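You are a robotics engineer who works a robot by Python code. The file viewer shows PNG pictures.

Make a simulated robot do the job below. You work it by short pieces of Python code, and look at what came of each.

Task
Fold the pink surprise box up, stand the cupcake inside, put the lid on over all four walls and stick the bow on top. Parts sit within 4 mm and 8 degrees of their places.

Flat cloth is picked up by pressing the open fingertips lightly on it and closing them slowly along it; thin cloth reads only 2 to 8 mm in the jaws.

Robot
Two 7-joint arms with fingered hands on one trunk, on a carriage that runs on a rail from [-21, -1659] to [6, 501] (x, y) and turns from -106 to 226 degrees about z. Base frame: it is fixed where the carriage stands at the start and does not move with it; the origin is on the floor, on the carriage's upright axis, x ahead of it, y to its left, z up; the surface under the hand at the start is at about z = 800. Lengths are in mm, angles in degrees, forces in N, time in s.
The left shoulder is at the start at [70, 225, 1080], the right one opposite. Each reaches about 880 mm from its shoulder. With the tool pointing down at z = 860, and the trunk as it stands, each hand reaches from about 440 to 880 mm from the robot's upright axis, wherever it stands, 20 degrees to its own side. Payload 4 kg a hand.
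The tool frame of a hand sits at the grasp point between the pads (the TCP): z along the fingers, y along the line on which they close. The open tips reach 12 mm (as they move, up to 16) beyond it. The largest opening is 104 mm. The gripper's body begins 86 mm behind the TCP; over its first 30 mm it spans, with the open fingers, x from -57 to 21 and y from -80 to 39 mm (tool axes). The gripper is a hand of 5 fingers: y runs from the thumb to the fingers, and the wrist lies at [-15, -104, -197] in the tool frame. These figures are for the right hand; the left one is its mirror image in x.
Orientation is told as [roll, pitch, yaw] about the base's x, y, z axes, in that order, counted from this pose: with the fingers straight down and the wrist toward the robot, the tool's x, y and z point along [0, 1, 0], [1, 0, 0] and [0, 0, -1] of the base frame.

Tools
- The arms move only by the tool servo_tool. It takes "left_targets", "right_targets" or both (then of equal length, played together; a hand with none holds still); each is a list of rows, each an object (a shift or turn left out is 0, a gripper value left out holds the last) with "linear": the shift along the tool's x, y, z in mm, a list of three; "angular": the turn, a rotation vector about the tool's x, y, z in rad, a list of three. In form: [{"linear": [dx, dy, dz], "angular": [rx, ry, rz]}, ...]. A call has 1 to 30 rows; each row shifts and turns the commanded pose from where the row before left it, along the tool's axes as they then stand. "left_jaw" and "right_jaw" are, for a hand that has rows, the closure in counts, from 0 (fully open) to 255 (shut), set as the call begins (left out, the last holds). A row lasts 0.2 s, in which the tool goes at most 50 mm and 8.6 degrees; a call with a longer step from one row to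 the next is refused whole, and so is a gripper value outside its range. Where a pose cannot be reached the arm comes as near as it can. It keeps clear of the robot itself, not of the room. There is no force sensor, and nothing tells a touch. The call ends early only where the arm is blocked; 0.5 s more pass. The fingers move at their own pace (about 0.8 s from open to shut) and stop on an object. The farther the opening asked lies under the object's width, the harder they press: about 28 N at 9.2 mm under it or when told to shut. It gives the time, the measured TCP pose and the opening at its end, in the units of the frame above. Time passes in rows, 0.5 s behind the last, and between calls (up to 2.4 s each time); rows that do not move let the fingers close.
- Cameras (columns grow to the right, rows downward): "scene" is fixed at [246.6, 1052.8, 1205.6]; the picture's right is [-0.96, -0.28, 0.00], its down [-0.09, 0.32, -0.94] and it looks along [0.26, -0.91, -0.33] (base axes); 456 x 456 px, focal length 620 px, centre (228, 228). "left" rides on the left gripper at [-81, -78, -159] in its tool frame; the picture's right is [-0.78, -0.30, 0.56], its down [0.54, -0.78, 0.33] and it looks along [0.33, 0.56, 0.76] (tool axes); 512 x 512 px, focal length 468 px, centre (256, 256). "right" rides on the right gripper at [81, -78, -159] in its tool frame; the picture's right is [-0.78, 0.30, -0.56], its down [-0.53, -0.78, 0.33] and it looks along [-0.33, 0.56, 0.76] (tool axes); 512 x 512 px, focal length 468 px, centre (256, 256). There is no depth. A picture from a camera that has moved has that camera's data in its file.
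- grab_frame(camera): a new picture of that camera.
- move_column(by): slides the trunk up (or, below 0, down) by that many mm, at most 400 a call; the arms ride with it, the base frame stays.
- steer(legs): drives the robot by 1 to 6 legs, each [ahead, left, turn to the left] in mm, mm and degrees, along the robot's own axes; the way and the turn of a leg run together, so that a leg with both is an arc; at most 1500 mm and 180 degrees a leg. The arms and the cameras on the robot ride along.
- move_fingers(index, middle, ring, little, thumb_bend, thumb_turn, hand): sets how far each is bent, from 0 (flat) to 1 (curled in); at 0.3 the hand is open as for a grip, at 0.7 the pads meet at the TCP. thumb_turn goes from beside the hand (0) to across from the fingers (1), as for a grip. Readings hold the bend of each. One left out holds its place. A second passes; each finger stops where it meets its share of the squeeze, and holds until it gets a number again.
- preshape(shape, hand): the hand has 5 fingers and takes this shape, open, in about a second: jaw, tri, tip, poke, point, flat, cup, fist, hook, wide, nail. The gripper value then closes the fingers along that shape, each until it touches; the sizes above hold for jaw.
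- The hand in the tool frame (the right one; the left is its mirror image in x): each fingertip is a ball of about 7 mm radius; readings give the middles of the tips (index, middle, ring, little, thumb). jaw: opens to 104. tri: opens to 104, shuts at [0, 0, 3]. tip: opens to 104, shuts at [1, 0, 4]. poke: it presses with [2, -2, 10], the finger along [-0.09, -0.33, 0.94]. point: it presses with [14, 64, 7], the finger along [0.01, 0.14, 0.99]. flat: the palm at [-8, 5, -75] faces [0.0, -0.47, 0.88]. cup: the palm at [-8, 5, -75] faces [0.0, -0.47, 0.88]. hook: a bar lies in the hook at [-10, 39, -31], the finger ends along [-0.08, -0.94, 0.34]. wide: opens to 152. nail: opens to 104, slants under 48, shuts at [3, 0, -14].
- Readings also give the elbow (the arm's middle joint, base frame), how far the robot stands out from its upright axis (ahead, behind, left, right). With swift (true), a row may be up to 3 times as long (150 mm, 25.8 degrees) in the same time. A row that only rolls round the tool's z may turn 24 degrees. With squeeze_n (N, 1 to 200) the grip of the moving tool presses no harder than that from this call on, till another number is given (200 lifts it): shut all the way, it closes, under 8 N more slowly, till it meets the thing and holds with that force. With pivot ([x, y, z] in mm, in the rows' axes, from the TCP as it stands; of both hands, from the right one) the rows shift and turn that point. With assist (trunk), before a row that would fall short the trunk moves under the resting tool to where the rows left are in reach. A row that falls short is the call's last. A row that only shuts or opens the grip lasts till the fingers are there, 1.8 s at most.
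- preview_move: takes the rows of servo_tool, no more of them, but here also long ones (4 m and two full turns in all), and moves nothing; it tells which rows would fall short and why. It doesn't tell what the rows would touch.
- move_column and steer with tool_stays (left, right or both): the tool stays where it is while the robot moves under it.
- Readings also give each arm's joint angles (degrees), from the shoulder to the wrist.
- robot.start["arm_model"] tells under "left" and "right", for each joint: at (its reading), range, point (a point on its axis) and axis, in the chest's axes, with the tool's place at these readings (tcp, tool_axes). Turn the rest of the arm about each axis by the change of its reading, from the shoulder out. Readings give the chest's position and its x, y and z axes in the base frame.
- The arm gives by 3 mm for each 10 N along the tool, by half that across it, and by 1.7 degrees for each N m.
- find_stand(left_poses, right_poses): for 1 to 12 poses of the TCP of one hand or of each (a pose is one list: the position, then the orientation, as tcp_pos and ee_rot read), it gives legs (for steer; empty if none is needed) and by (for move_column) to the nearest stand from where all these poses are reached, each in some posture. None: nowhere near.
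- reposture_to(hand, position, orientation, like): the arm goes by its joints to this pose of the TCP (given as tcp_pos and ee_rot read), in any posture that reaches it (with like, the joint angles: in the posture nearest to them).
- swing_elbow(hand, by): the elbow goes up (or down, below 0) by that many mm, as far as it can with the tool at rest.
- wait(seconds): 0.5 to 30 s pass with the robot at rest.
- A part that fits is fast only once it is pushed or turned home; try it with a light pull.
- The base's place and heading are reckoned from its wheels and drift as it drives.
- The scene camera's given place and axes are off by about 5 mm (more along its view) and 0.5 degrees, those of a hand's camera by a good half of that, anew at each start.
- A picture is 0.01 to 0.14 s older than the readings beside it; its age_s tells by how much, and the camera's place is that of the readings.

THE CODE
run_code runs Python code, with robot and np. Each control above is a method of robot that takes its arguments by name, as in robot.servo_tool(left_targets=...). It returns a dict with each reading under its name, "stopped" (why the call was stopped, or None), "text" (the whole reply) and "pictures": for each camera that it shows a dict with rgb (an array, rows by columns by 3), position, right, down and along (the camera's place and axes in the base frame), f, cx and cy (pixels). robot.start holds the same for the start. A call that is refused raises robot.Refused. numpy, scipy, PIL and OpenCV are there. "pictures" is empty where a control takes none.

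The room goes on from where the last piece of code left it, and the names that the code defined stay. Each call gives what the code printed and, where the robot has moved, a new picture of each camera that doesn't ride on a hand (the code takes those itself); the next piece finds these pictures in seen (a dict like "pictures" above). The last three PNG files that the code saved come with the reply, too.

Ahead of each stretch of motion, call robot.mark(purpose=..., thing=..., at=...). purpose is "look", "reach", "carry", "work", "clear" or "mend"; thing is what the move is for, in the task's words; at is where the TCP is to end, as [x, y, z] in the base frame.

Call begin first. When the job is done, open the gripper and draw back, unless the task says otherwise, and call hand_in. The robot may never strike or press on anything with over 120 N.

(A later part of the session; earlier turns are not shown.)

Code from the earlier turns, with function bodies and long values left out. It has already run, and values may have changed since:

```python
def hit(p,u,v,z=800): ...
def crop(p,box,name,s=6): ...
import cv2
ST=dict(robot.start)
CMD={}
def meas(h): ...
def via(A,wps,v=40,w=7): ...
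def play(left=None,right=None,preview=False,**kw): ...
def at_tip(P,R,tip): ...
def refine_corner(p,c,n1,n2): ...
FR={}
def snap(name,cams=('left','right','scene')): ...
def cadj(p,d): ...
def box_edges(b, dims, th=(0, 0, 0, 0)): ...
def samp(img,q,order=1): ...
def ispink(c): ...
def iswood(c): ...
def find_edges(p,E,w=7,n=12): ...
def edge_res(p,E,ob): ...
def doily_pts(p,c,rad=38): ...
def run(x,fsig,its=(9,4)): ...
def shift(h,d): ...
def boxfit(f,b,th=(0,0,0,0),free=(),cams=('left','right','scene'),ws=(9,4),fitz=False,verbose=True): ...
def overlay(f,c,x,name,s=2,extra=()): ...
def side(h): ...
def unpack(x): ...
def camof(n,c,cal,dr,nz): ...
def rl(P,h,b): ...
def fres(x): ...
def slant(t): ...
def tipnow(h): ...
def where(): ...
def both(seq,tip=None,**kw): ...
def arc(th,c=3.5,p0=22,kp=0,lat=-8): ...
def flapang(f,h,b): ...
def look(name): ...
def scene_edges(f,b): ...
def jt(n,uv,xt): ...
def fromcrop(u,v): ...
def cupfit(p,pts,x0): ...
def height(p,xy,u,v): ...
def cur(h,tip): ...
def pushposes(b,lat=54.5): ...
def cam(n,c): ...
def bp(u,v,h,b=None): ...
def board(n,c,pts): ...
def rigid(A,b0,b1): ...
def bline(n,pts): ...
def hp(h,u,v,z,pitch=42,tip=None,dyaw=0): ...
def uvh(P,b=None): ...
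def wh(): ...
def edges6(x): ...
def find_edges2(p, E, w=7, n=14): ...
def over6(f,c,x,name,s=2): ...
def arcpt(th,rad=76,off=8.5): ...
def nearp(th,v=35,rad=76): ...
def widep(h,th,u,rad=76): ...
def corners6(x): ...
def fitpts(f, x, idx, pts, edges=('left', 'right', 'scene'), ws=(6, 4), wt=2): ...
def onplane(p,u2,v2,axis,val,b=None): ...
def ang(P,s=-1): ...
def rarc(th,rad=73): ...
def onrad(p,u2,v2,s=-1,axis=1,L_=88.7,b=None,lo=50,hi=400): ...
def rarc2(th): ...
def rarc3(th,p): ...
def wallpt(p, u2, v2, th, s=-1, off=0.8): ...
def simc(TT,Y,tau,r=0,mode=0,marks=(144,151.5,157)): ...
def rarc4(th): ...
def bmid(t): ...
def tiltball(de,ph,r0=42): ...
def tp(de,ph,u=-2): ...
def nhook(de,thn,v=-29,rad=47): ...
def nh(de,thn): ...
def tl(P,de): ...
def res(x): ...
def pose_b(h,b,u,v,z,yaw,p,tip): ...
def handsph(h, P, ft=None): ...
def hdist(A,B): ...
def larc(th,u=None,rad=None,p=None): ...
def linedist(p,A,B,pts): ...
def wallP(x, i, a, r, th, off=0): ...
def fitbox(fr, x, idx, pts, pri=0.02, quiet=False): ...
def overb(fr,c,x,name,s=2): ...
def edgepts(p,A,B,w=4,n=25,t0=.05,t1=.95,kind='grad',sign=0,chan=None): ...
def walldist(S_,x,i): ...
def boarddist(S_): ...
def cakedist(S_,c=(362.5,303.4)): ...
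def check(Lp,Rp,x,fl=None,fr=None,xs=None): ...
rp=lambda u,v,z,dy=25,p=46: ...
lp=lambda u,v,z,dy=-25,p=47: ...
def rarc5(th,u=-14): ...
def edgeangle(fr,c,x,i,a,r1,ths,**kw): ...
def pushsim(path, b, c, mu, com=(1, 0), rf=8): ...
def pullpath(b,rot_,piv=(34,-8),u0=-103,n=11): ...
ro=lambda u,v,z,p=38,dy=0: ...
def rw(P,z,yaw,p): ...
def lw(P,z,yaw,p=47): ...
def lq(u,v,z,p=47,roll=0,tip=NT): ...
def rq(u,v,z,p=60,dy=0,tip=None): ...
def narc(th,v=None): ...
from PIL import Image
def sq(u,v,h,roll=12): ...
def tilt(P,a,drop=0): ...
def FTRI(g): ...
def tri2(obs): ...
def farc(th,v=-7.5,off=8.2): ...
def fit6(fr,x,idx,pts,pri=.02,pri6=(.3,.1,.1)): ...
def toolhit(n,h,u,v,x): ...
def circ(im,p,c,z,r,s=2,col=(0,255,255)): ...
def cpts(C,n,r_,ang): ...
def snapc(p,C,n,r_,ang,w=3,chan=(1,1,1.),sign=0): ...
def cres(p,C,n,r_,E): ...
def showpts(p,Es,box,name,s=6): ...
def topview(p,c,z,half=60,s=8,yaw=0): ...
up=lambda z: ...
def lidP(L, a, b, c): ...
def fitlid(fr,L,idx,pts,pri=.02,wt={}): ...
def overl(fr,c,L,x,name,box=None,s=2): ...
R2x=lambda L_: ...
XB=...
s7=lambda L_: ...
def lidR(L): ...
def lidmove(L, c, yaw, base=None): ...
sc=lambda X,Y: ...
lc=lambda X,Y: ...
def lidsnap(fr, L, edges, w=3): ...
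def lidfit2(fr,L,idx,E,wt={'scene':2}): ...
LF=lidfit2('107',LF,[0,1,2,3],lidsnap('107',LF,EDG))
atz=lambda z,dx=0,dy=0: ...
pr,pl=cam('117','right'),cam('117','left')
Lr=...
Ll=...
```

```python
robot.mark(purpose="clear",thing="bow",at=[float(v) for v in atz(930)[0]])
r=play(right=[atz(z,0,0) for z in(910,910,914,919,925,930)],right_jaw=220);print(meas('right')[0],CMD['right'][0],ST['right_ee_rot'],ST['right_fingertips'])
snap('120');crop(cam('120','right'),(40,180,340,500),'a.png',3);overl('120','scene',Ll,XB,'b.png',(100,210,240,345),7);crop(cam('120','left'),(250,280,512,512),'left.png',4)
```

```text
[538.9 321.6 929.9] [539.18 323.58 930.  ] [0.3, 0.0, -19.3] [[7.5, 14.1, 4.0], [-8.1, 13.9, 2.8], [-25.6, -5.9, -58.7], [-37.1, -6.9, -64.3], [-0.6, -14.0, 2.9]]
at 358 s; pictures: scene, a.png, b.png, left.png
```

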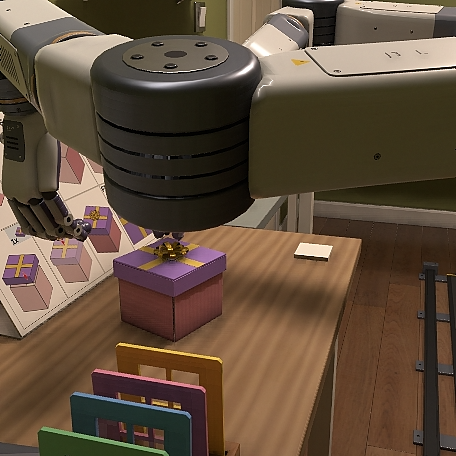

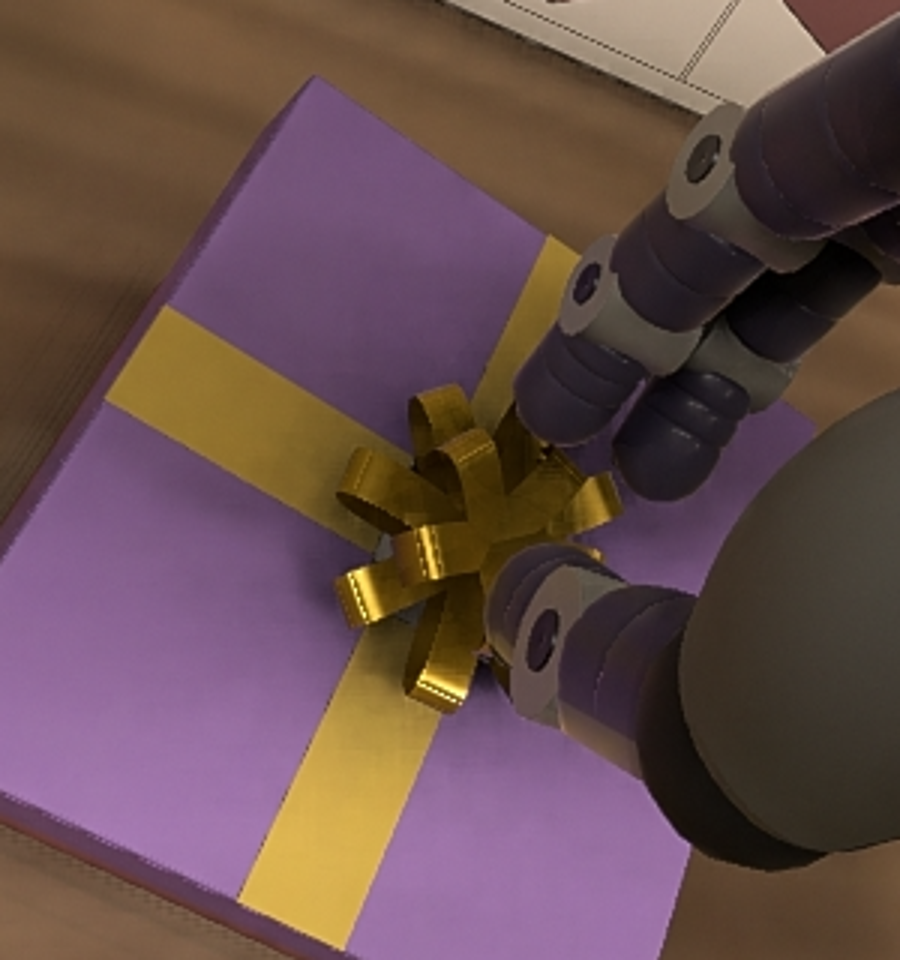

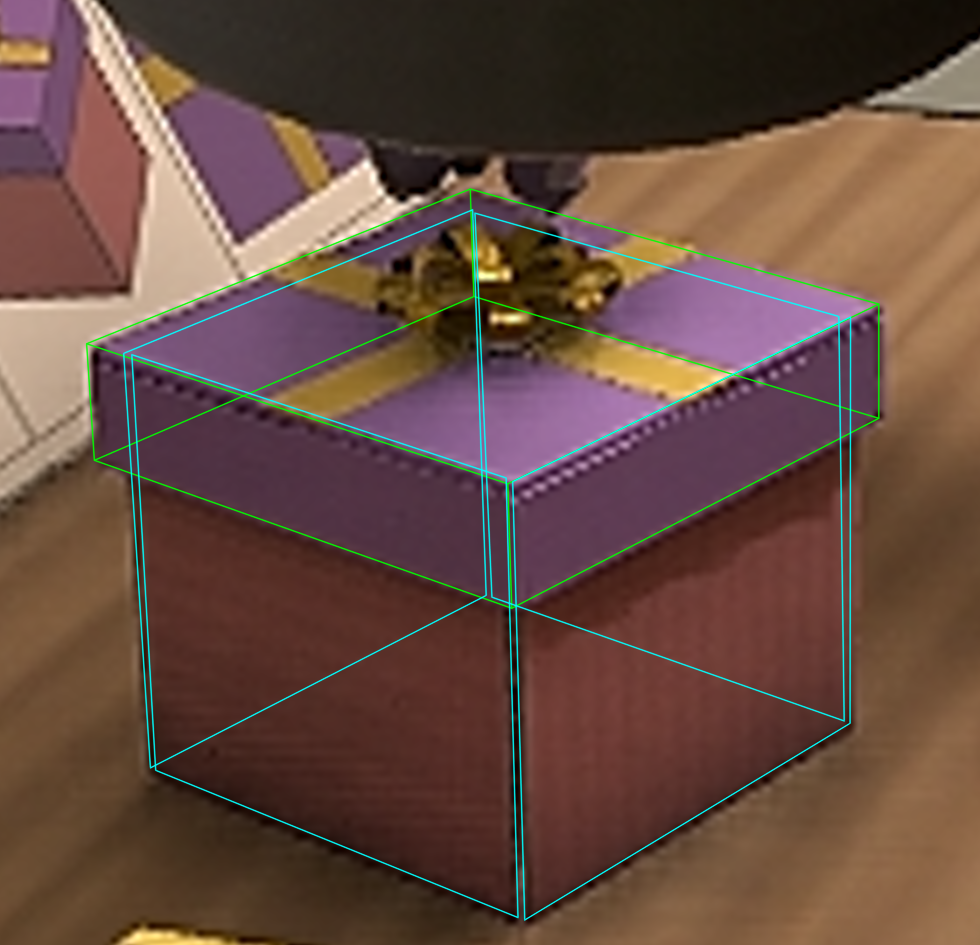

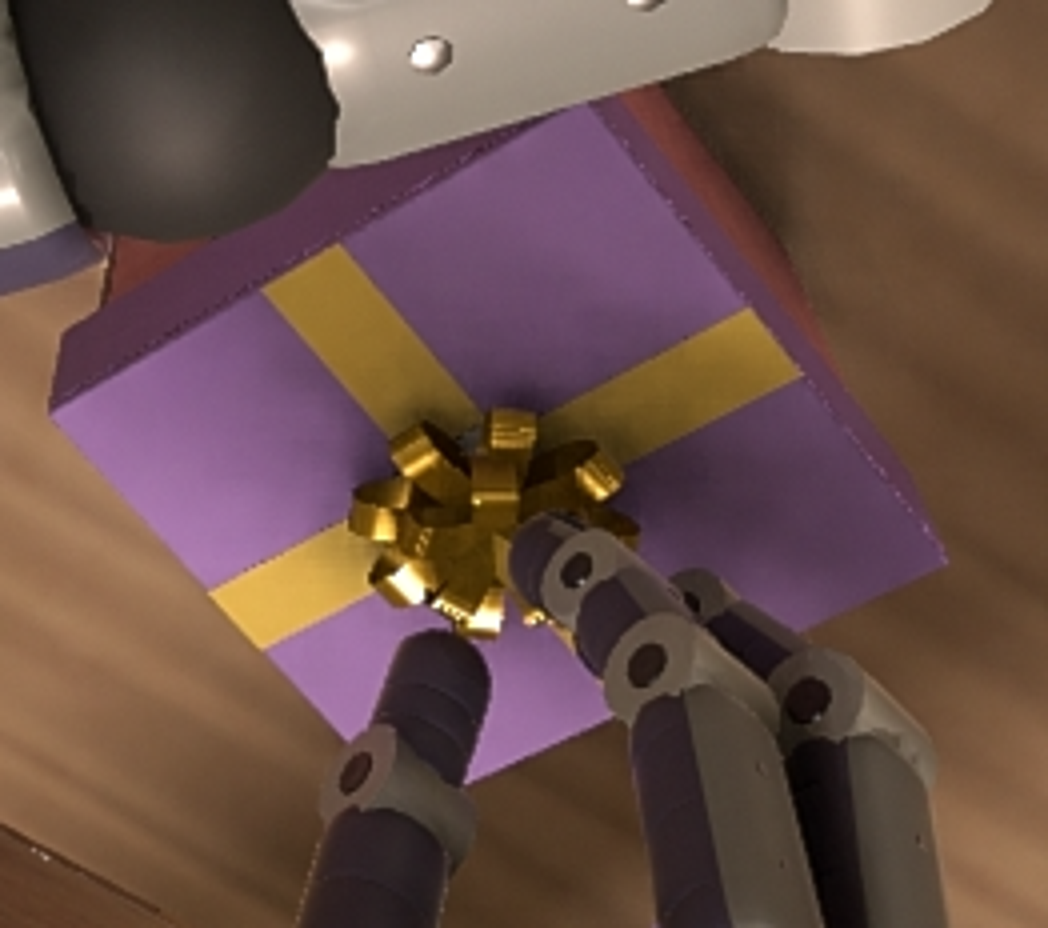

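```python
pr,pl=cam('120','right'),cam('120','left')
Lr=fitlid('120',LF,[0,1,3],[('right',a,b,h,40+u/3,180+v/3) for a,b,h,u,v in[(1,1,0,316,75),(.5,1,0,166,305),(-.5,1,0,106,399),(-1,.5,0,238,900),(-1,-.5,0,343,950),(1,.5,0,548,235)]])
Ll=fitlid('120',LF,[0,1,3],[('left',a,b,h,250+u/4,280+v/4) for a,b,h,u,v in[(-1,1,0,49,413),(.5,1,0,338,243),(-.5,1,0,262,290),(-1,.5,0,208,595),(-1,-.5,0,260,651),(1,-1,0,947,562),(1,.5,0,751,307),(1,-.5,0,801,374)]])
im=topview(pr,Lr,904,40,11,Lr[3]);im=np.clip(im*1.4,0,255).astype(np.uint8);cv2.circle(im,(440,440),int(23.5*11),(0,255,255),1);cv2.line(im,(0,440),(880,440),(0,255,255),1);cv2.line(im,(440,0),(440,880),(0,255,255),1);Image.fromarray(im).save('c.png')
robot.mark(purpose="work",thing="bow (light pull to check that it sticks)",at=[float(v) for v in atz(912.5,-1,0)[0]])
r=play(right=[atz(z,-1,0) for z in(930,930,928,922,915,910,908.5)],right_jaw=122);print(meas('right')[0],ST['right_fingertips'])
r=play(right=[atz(908.5,-1,0)]*6,right_jaw=255,squeeze_n=9);print(meas('right')[0],ST['right_fingertips'],ST['right_finger_gap'])
snap('121')
r=play(right=[atz(z,-1,0) for z in(908.5,910,911.5,913)]);print(meas('right')[0],ST['right_fingertips'],ST['right_finger_gap'])
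snap('122');overl('122','scene',Ll,XB,'b.png',(100,210,240,345),7)
Image.fromarray(np.hstack([cv2.resize(np.asarray(FR[k]['left']['rgb']).astype(np.uint8)[280:512,250:512],None,fx=3,fy=3,interpolation=cv2.INTER_CUBIC) for k in('121','122')])).save('left.png')
```

```text
[538.93 322.54 893.03 -21.07   0.     0.    54.62  24.54   8.1 ] [ 0.2 -1.1  0.3 -0.4 -0.4  0.3 -0.5  0.2  0.6  0.6  0.2 -0.1]
[539.9  323.11 893.03 -20.88   0.     0.    54.62  24.54   8.1 ] [-0.7  0.7  0.5 -0.  -0.4 -0.1 -0.2 -0.9  0.3 -0.3  0.8  0.6 -0.7 -0.3
  0.3  0.2]
[537.9 320.1 908.3] [[8.0, 34.3, 4.1], [-7.8, 34.0, 5.1], [-25.4, -6.4, -55.8], [-36.2, -8.5, -62.4], [0.3, -34.6, 3.3]]
[537.6 320.3 908.4] [[9.3, 25.7, 4.5], [-9.7, 23.9, 3.2], [-24.5, -5.5, -63.9], [-35.7, -7.1, -69.3], [0.7, -28.1, 3.2]] 36.6
[538.5 322.8 913.2] [[9.0, 20.3, 3.0], [-8.2, 23.0, 3.8], [-25.4, -5.3, -61.3], [-36.7, -6.6, -68.9], [-0.3, -23.9, 2.3]] 34.3
at 364 s; pictures: scene, c.png, b.png, left.png
```

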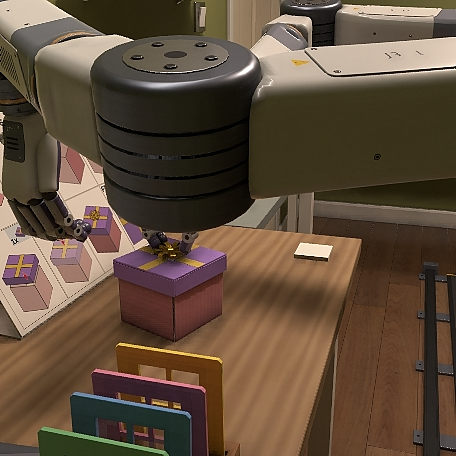

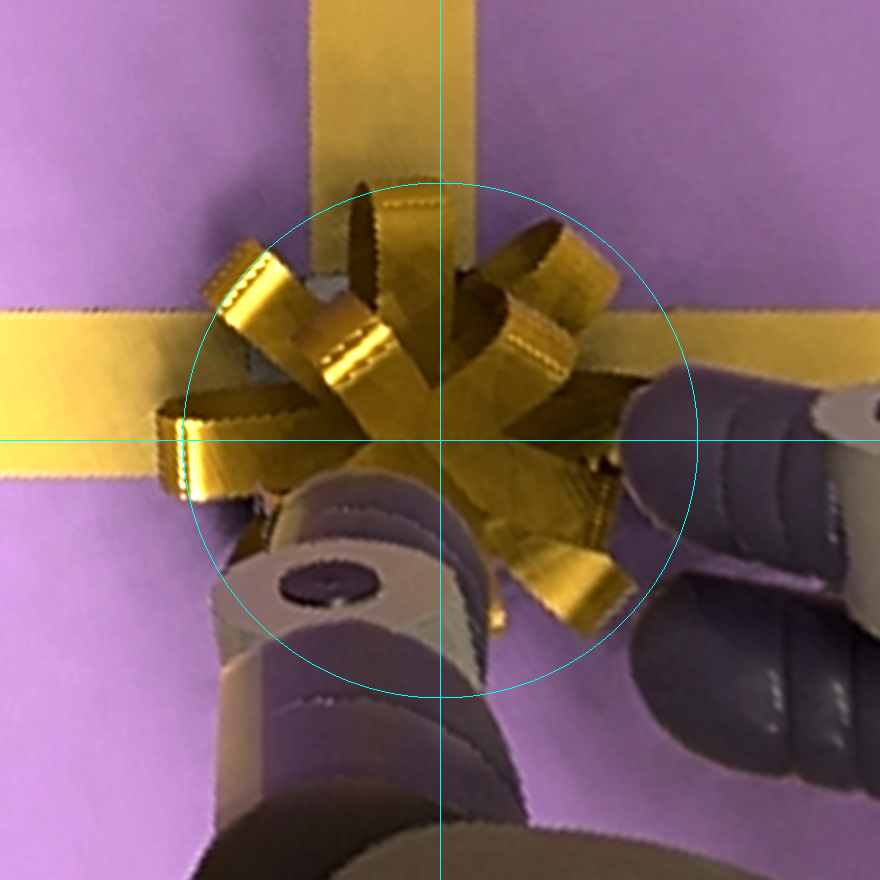

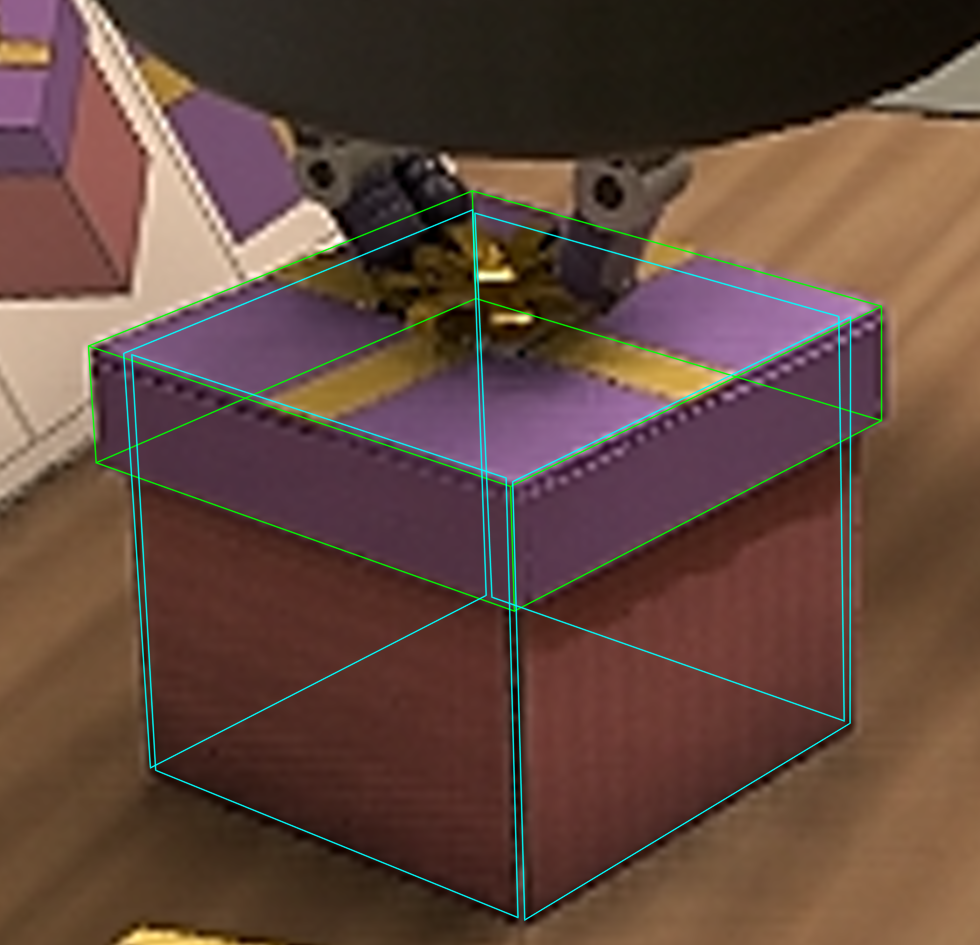

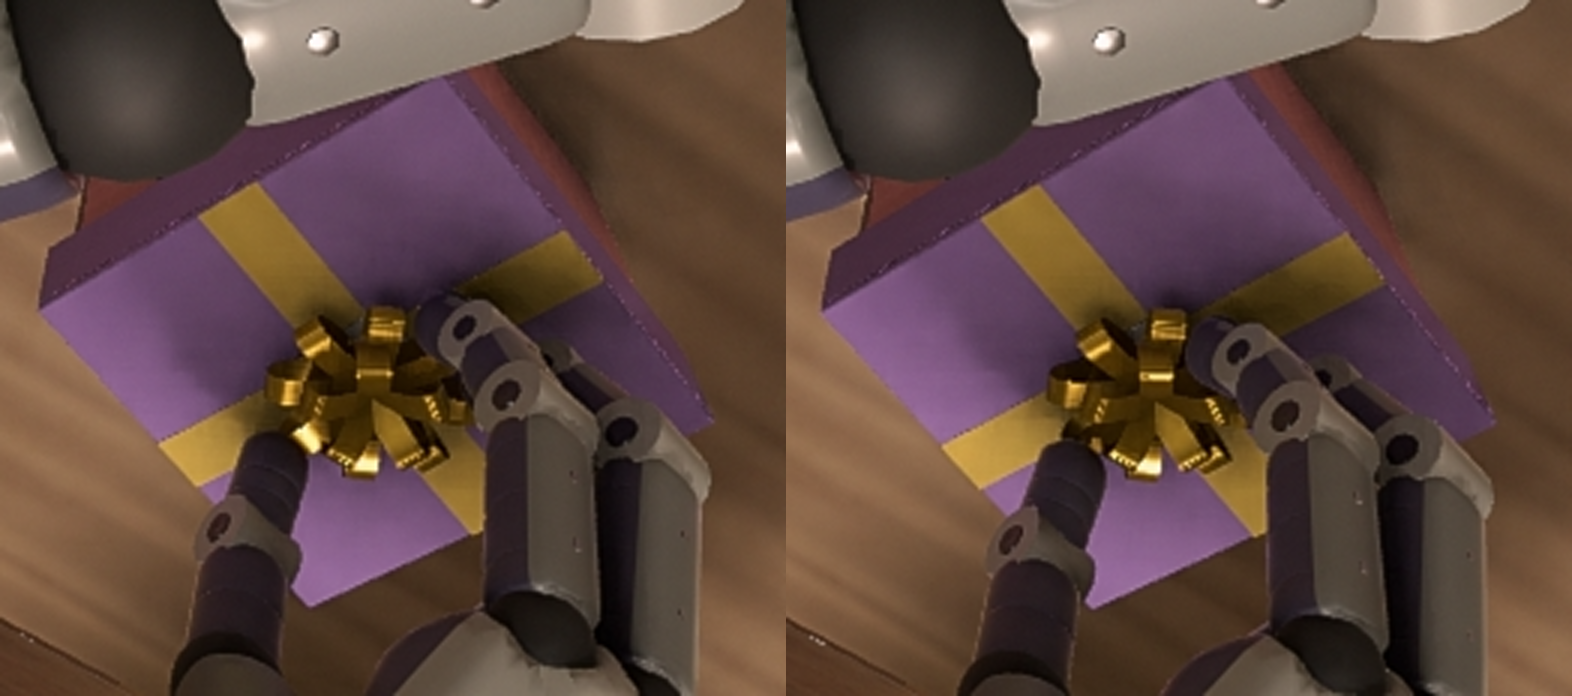

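```python
r=play(right=[atz(z,-1,0) for z in(913,913,911,908,906.2)],right_jaw=128);print(meas('right')[0],ST['right_fingertips'])
r=play(right=[atz(906.2,-1,0)]*5,right_jaw=255,squeeze_n=9);print(meas('right')[0],ST['right_fingertips'],ST['right_finger_gap'])
snap('123')
r=play(right=[atz(z,-1,0) for z in(907.5,909,910.7)]);print(meas('right')[0],ST['right_fingertips'],ST['right_finger_gap'])
snap('124');overl('124','scene',Ll,XB,'b.png',(100,210,240,345),7)
Image.fromarray(np.hstack([cv2.resize(np.asarray(FR[k]['left']['rgb']).astype(np.uint8)[280:512,250:512],None,fx=3,fy=3,interpolation=cv2.INTER_CUBIC) for k in('123','124')])).save('left.png')
Image.fromarray(np.hstack([cv2.resize(np.asarray(FR[k]['right']['rgb']).astype(np.uint8)[180:500,60:320],None,fx=3,fy=3,interpolation=cv2.INTER_CUBIC) for k in('123','124')])).save('right.png')
```

```text
[537.4 321.7 906.4] [[9.6, 31.8, 4.0], [-8.1, 31.6, 4.5], [-24.8, -6.4, -56.4], [-35.7, -8.4, -61.9], [0.1, -34.2, 2.7]]
[537.4 321.5 906.8] [[9.1, 25.7, 4.0], [-9.0, 24.7, 3.5], [-24.0, -7.5, -63.0], [-35.2, -7.2, -68.5], [0.6, -27.7, 3.1]] 37.0
[537.9 322.3 911.8] [[9.1, 25.7, 4.0], [-9.0, 24.7, 3.5], [-25.1, -4.2, -65.8], [-37.1, -5.3, -70.4], [0.6, -27.7, 3.1]] 36.5
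at 370 s; pictures: scene, b.png, left.png, right.png
```

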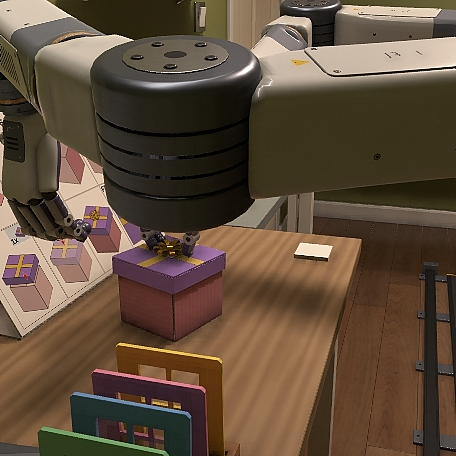

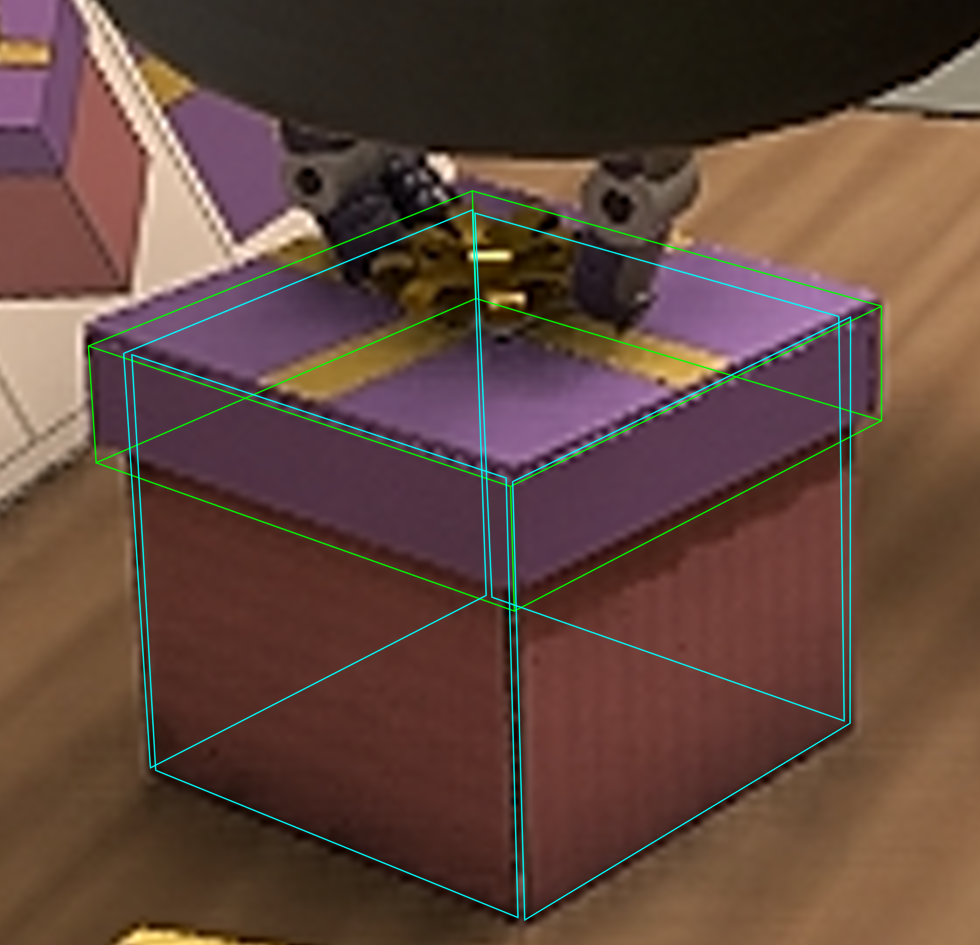

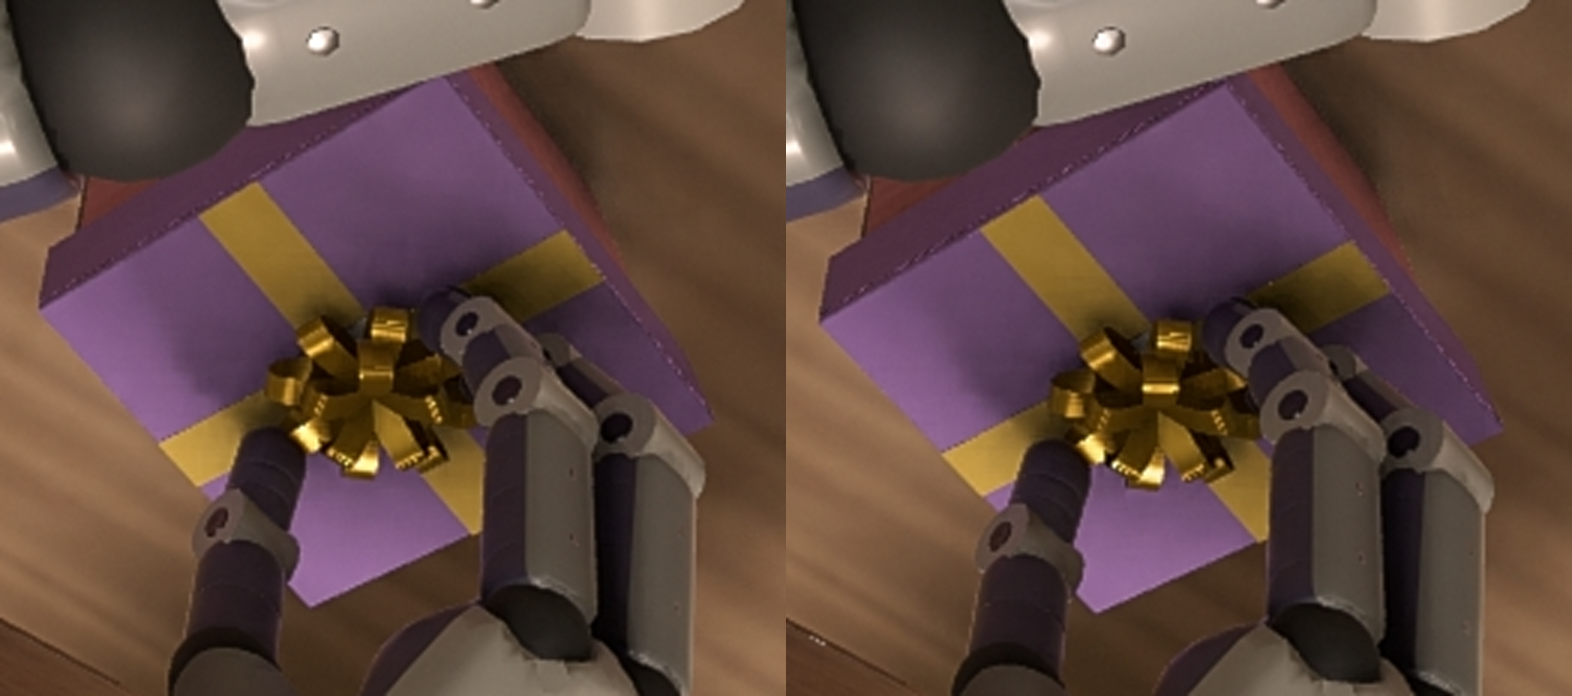

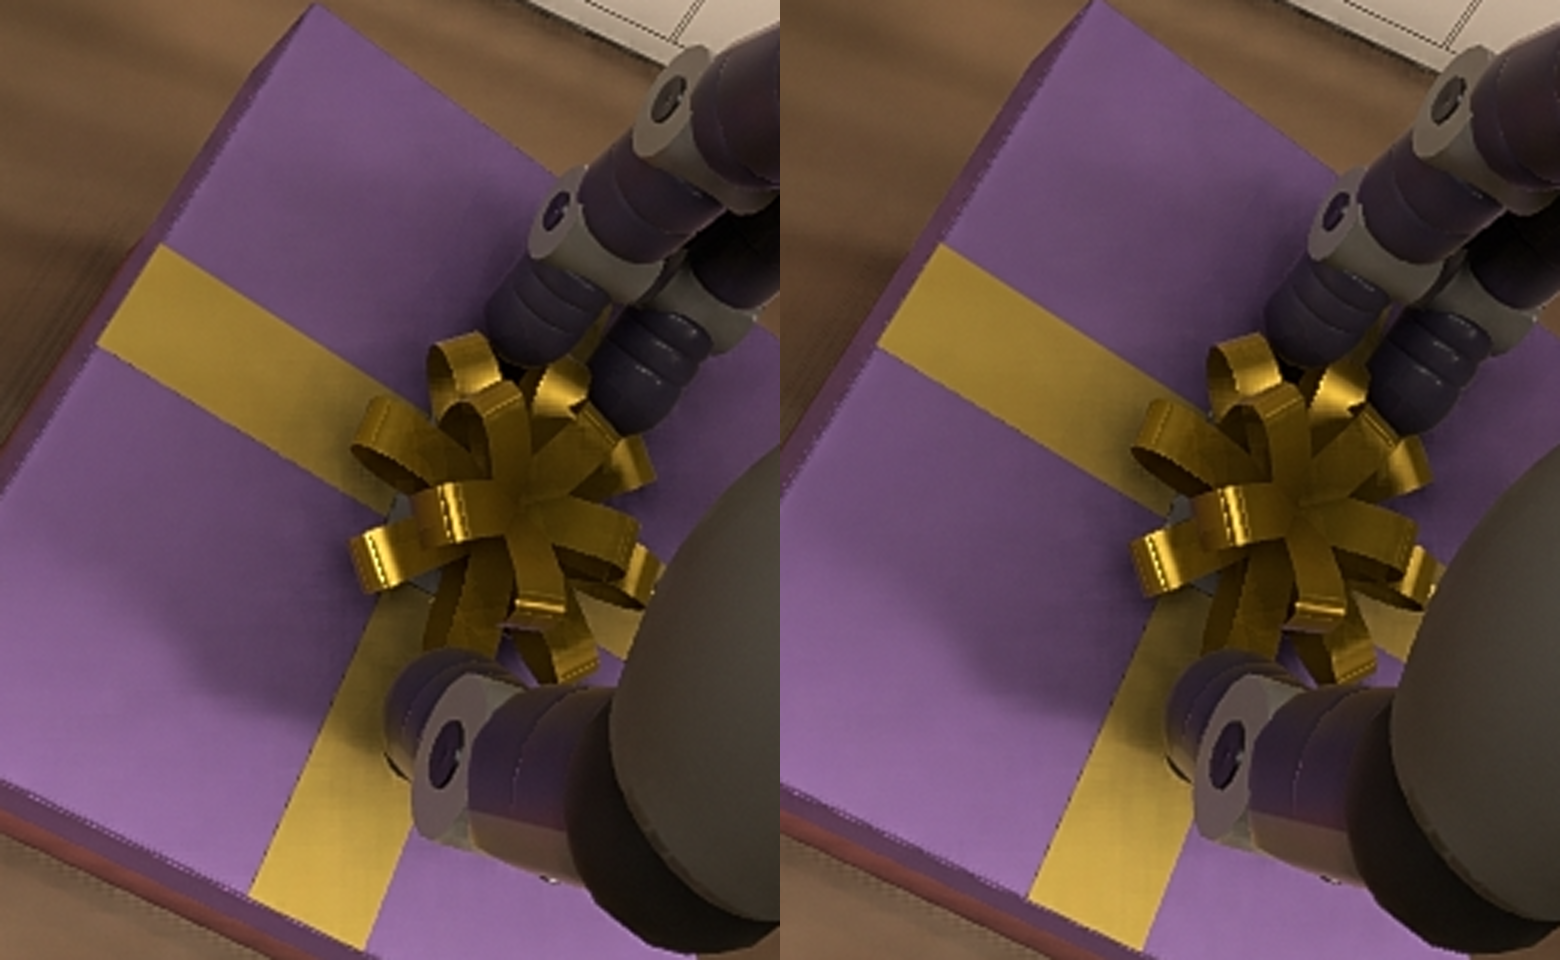

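```python
robot.mark(purpose="work",thing="lid (seat it again)",at=[float(v) for v in atz(906,-1,0)[0]])
r=play(right=[atz(z,-1,-.3) for z in(909,907,905.3,905.3,906.5)]);print(meas('right')[0],ST['right_fingertips'])
robot.mark(purpose="clear",thing="bow",at=[float(v) for v in atz(945,-1,0)[0]])
r=play(right=[atz(z,-1,-.3) for z in(906.5,906.8,908,914,928,945)],right_jaw=110);print(meas('right')[0],ST['right_fingertips'])
snap('125');crop(cam('125','right'),(0,180,340,512),'a.png',3);overl('125','scene',Ll,XB,'b.png',(100,210,240,345),7);crop(cam('125','left'),(250,280,512,512),'left.png',4)
```

```text
[536.5 321.4 908.1] [[9.1, 25.7, 4.0], [-9.0, 24.7, 3.5], [-25.1, -4.2, -65.8], [-37.1, -5.3, -70.4], [0.6, -27.7, 3.1]]
[538.7 321.1 944.3] [[8.9, 36.5, 4.9], [-9.2, 36.5, 3.2], [-25.8, -6.5, -54.9], [-36.7, -8.1, -61.3], [0.1, -38.0, 2.4]]
at 374 s; pictures: scene, a.png, b.png, left.png
```

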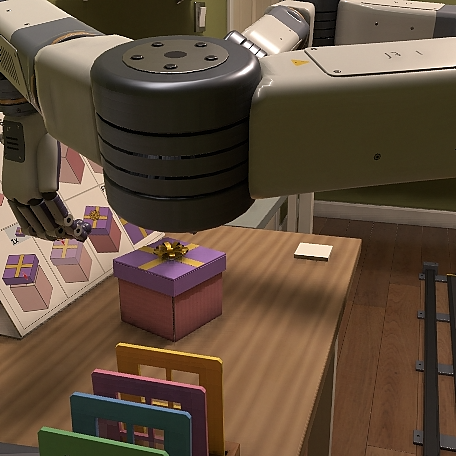

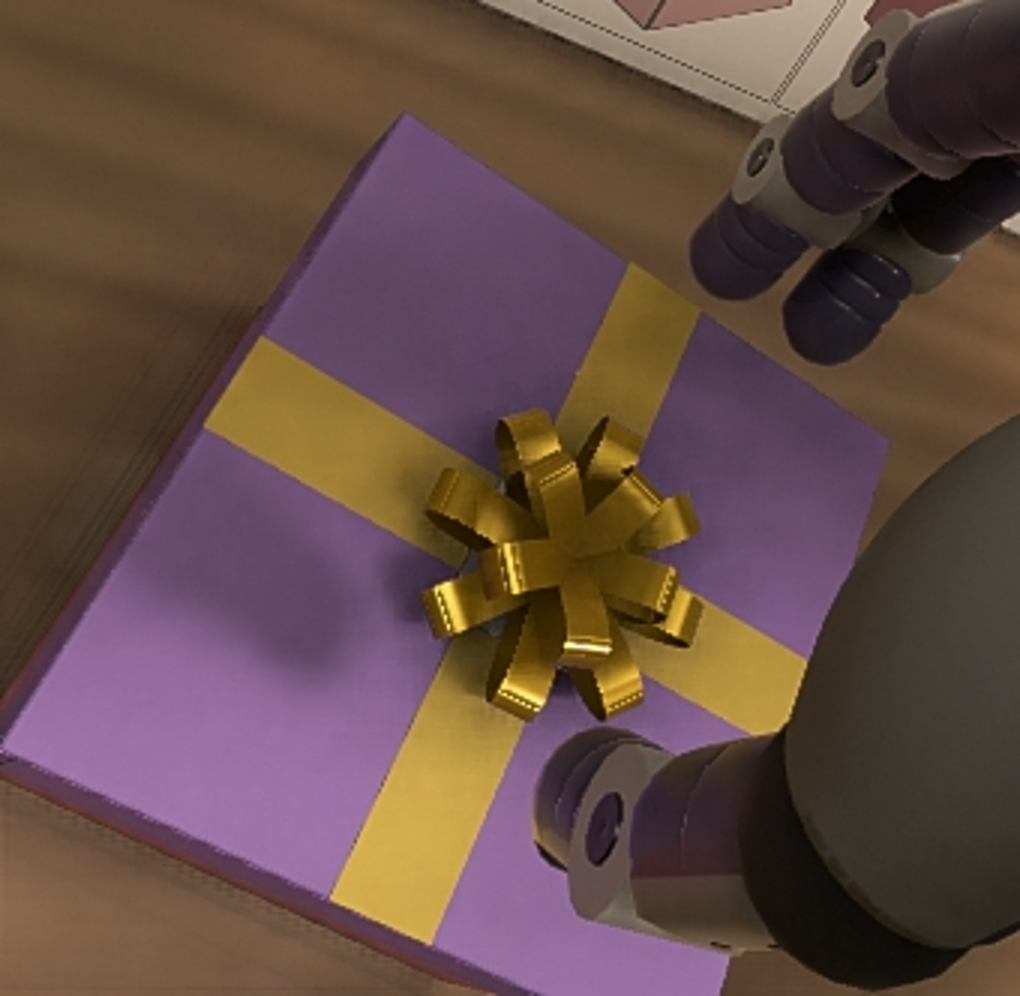

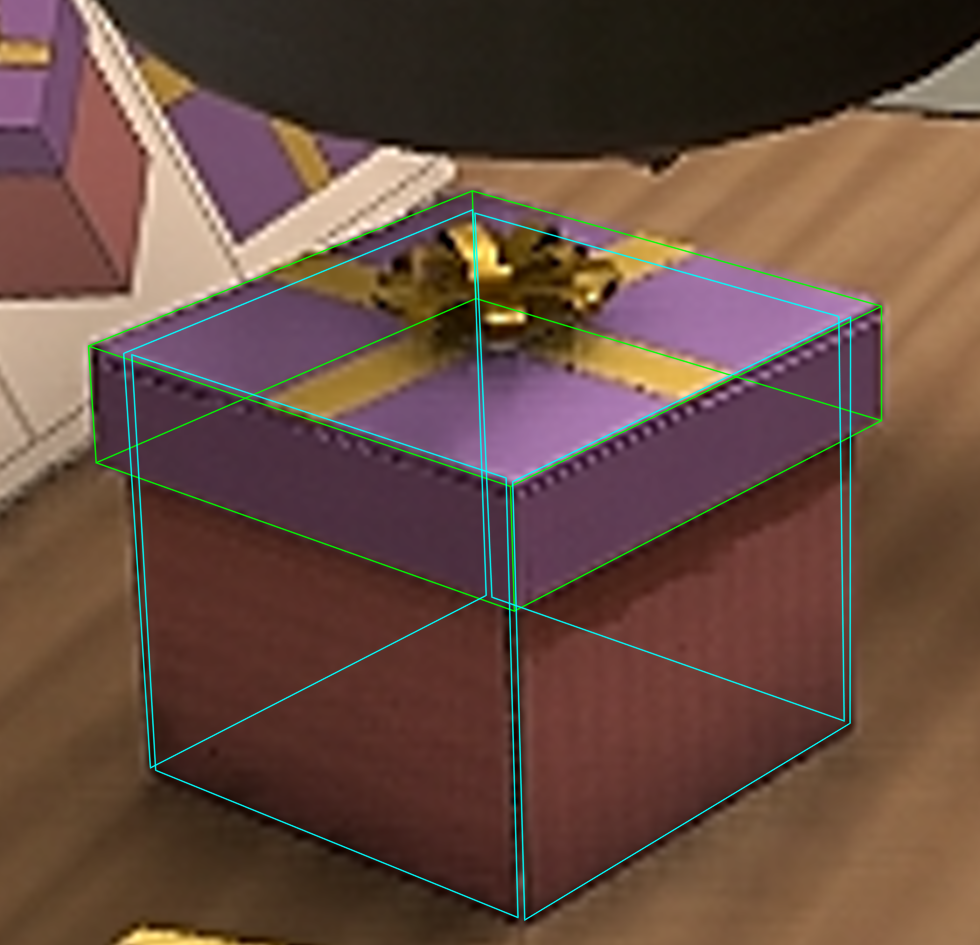

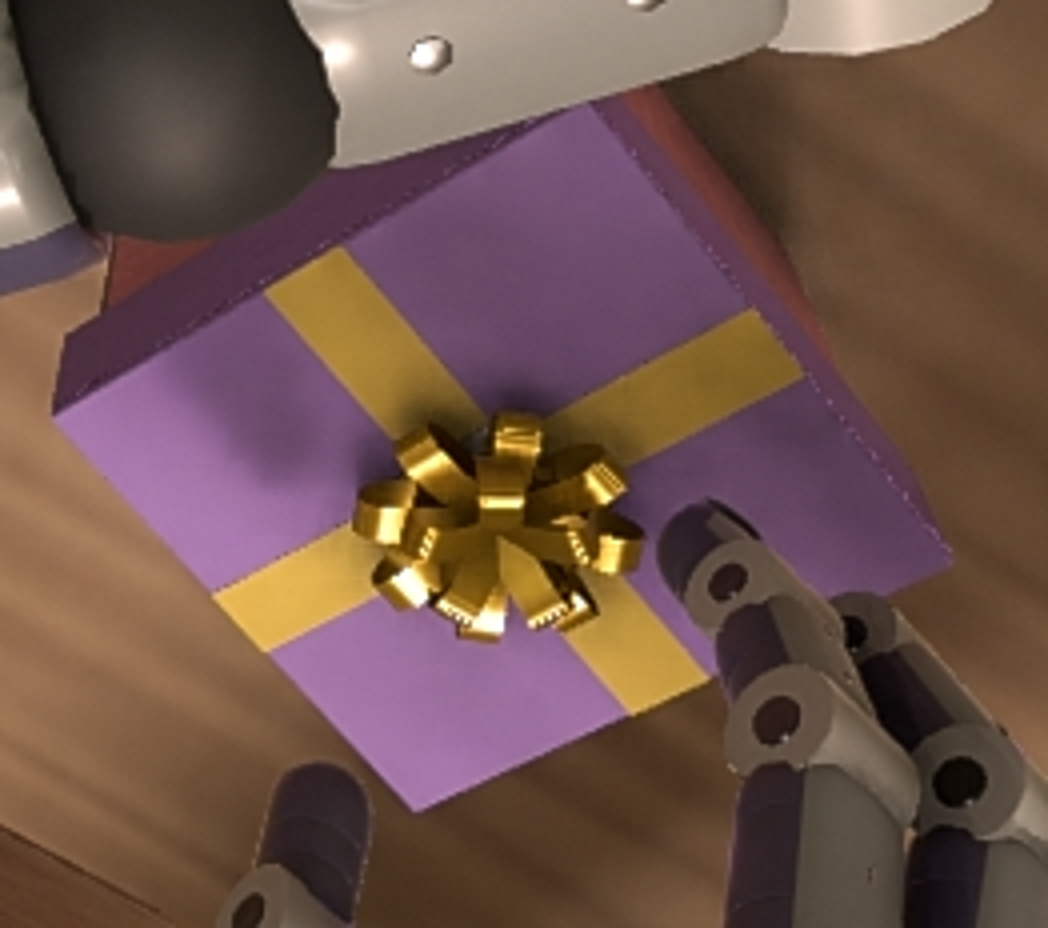

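```python
R=via(CMD['right'],[(np.array([525,235,1020.]),CMD['right'][1])],v=30)
Lf=via(CMD['left'],[shift('left',[0,20,30])],v=12)
r=play(right=R,left=Lf,preview=True)
```

```text
every row is in reach
left fingertips at the last pose, as now bent (base frame): [[617.0, 479.0, 999.0], [600.0, 469.0, 1005.0], [586.0, 479.0, 1007.0], [579.0, 501.0, 1004.0], [709.0, 436.0, 1093.0]]
right fingertips at the last pose, as now bent (base frame): [[563.0, 230.0, 1016.0], [557.0, 213.0, 1016.0], [510.0, 212.0, 1075.0], [505.0, 201.0, 1082.0], [489.0, 246.0, 1017.0]]
at 374 s; pictures: scene
```

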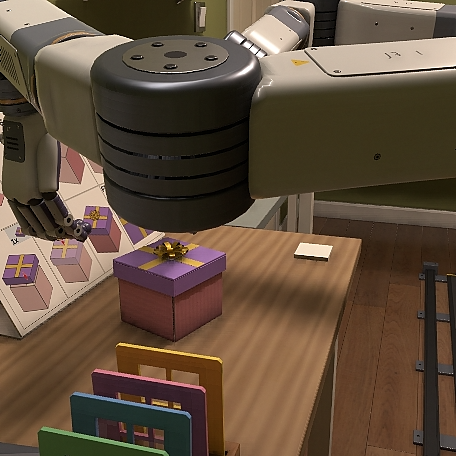

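```python
robot.mark(purpose="clear",thing="pink surprise box",at=[525,235,1020])
r=play(right=R,left=Lf,right_jaw=0,left_jaw=0)
print(r['text'])
d=snap('126')
from PIL import Image
Image.fromarray(d['right']['rgb']).save('r126.png')
Image.fromarray(d['left']['rgb']).save('l126.png')
Image.fromarray(d['scene']['rgb']).crop((90,210,250,360)).resize((960,900),Image.LANCZOS).save('s126.png')
```

```text
time_s: 375.7
left_tcp_pos: [607.3, 453.6, 1024.6]
left_ee_rot: [0.3, 49.7, 68.5]
left_finger_gap: 99.8
left_shape: nail
left_bend: [0.3, 0.93, 0.95, 0.96, 0.17, 0.98]
left_fingertips: [[0.0, 57.8, 2.1], [8.9, -4.3, -46.7], [24.7, -7.5, -54.6], [37.2, -9.1, -60.6], [0.0, -59.8, 1.2]]
left_joint angles: [87.9, 33.0, -73.1, 73.0, -83.9, 100.5, -70.0]
left_elbow: [368.1, 716.7, 1153.4]
right_tcp_pos: [524.5, 234.6, 1020.9]
right_ee_rot: [0.3, 0.0, -19.3]
right_finger_gap: 97.4
right_shape: tri
right_bend: [0.3, 0.3, 0.95, 0.96, 0.33, 0.98]
right_fingertips: [[8.5, 57.6, 3.1], [-9.1, 59.4, 3.8], [-25.8, -6.5, -54.9], [-36.7, -8.1, -61.3], [-0.3, -58.9, 2.0]]
right_joint angles: [104.9, 31.0, -96.2, 115.6, -113.8, 94.2, -77.4]
right_elbow: [363.0, -60.2, 1237.6]
left joints allow a turn about the tool's z of: [100.0, -50.0]
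right joints allow a turn about the tool's z of: [280.0, -70.0]
trunk travel left (down, up): [-658.0, 282.0]
robot x, y, heading: [3.2, 325.5, -0.2]
stands out: [675.0, 228.0, 471.0, 2204.0]
chest position: [4.4, 323.6, 1160.9]
chest axes: [[1.0, -0.004, -0.0001], [0.004, 1.0, 0.0], [0.0001, 0.0, 1.0]]
at 376 s; pictures: scene, r126.png, l126.png, s126.png
```

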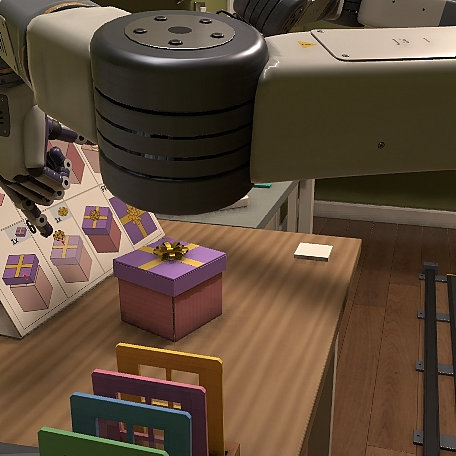

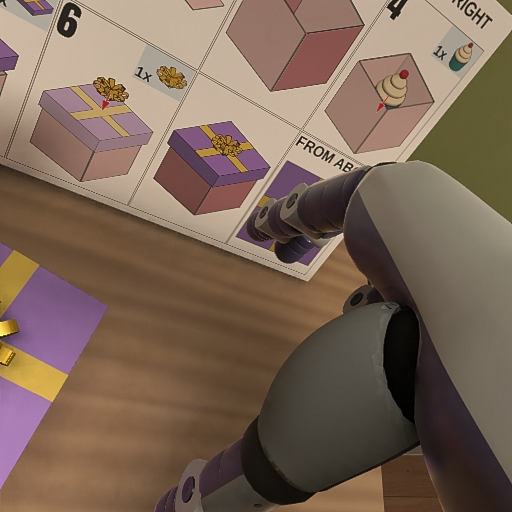

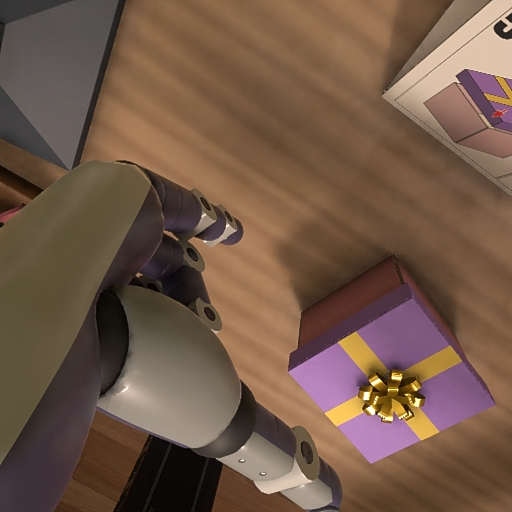

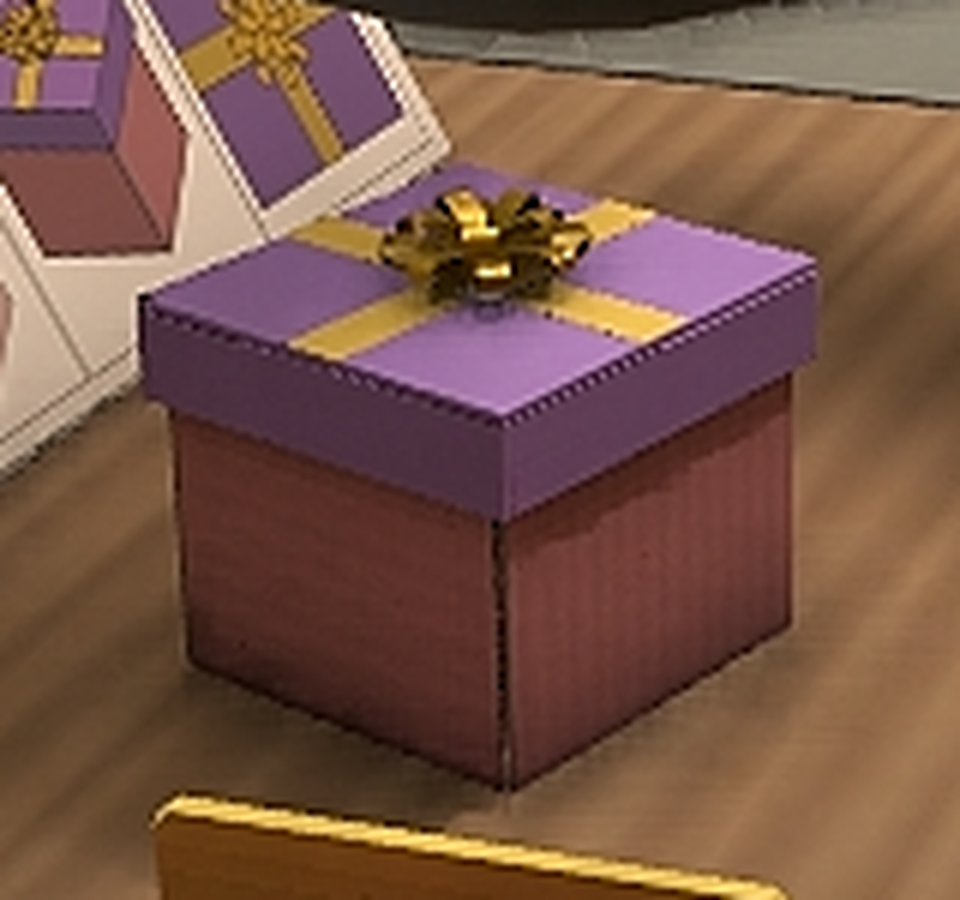

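Request:
hand_in()

```text
Handed in.
```

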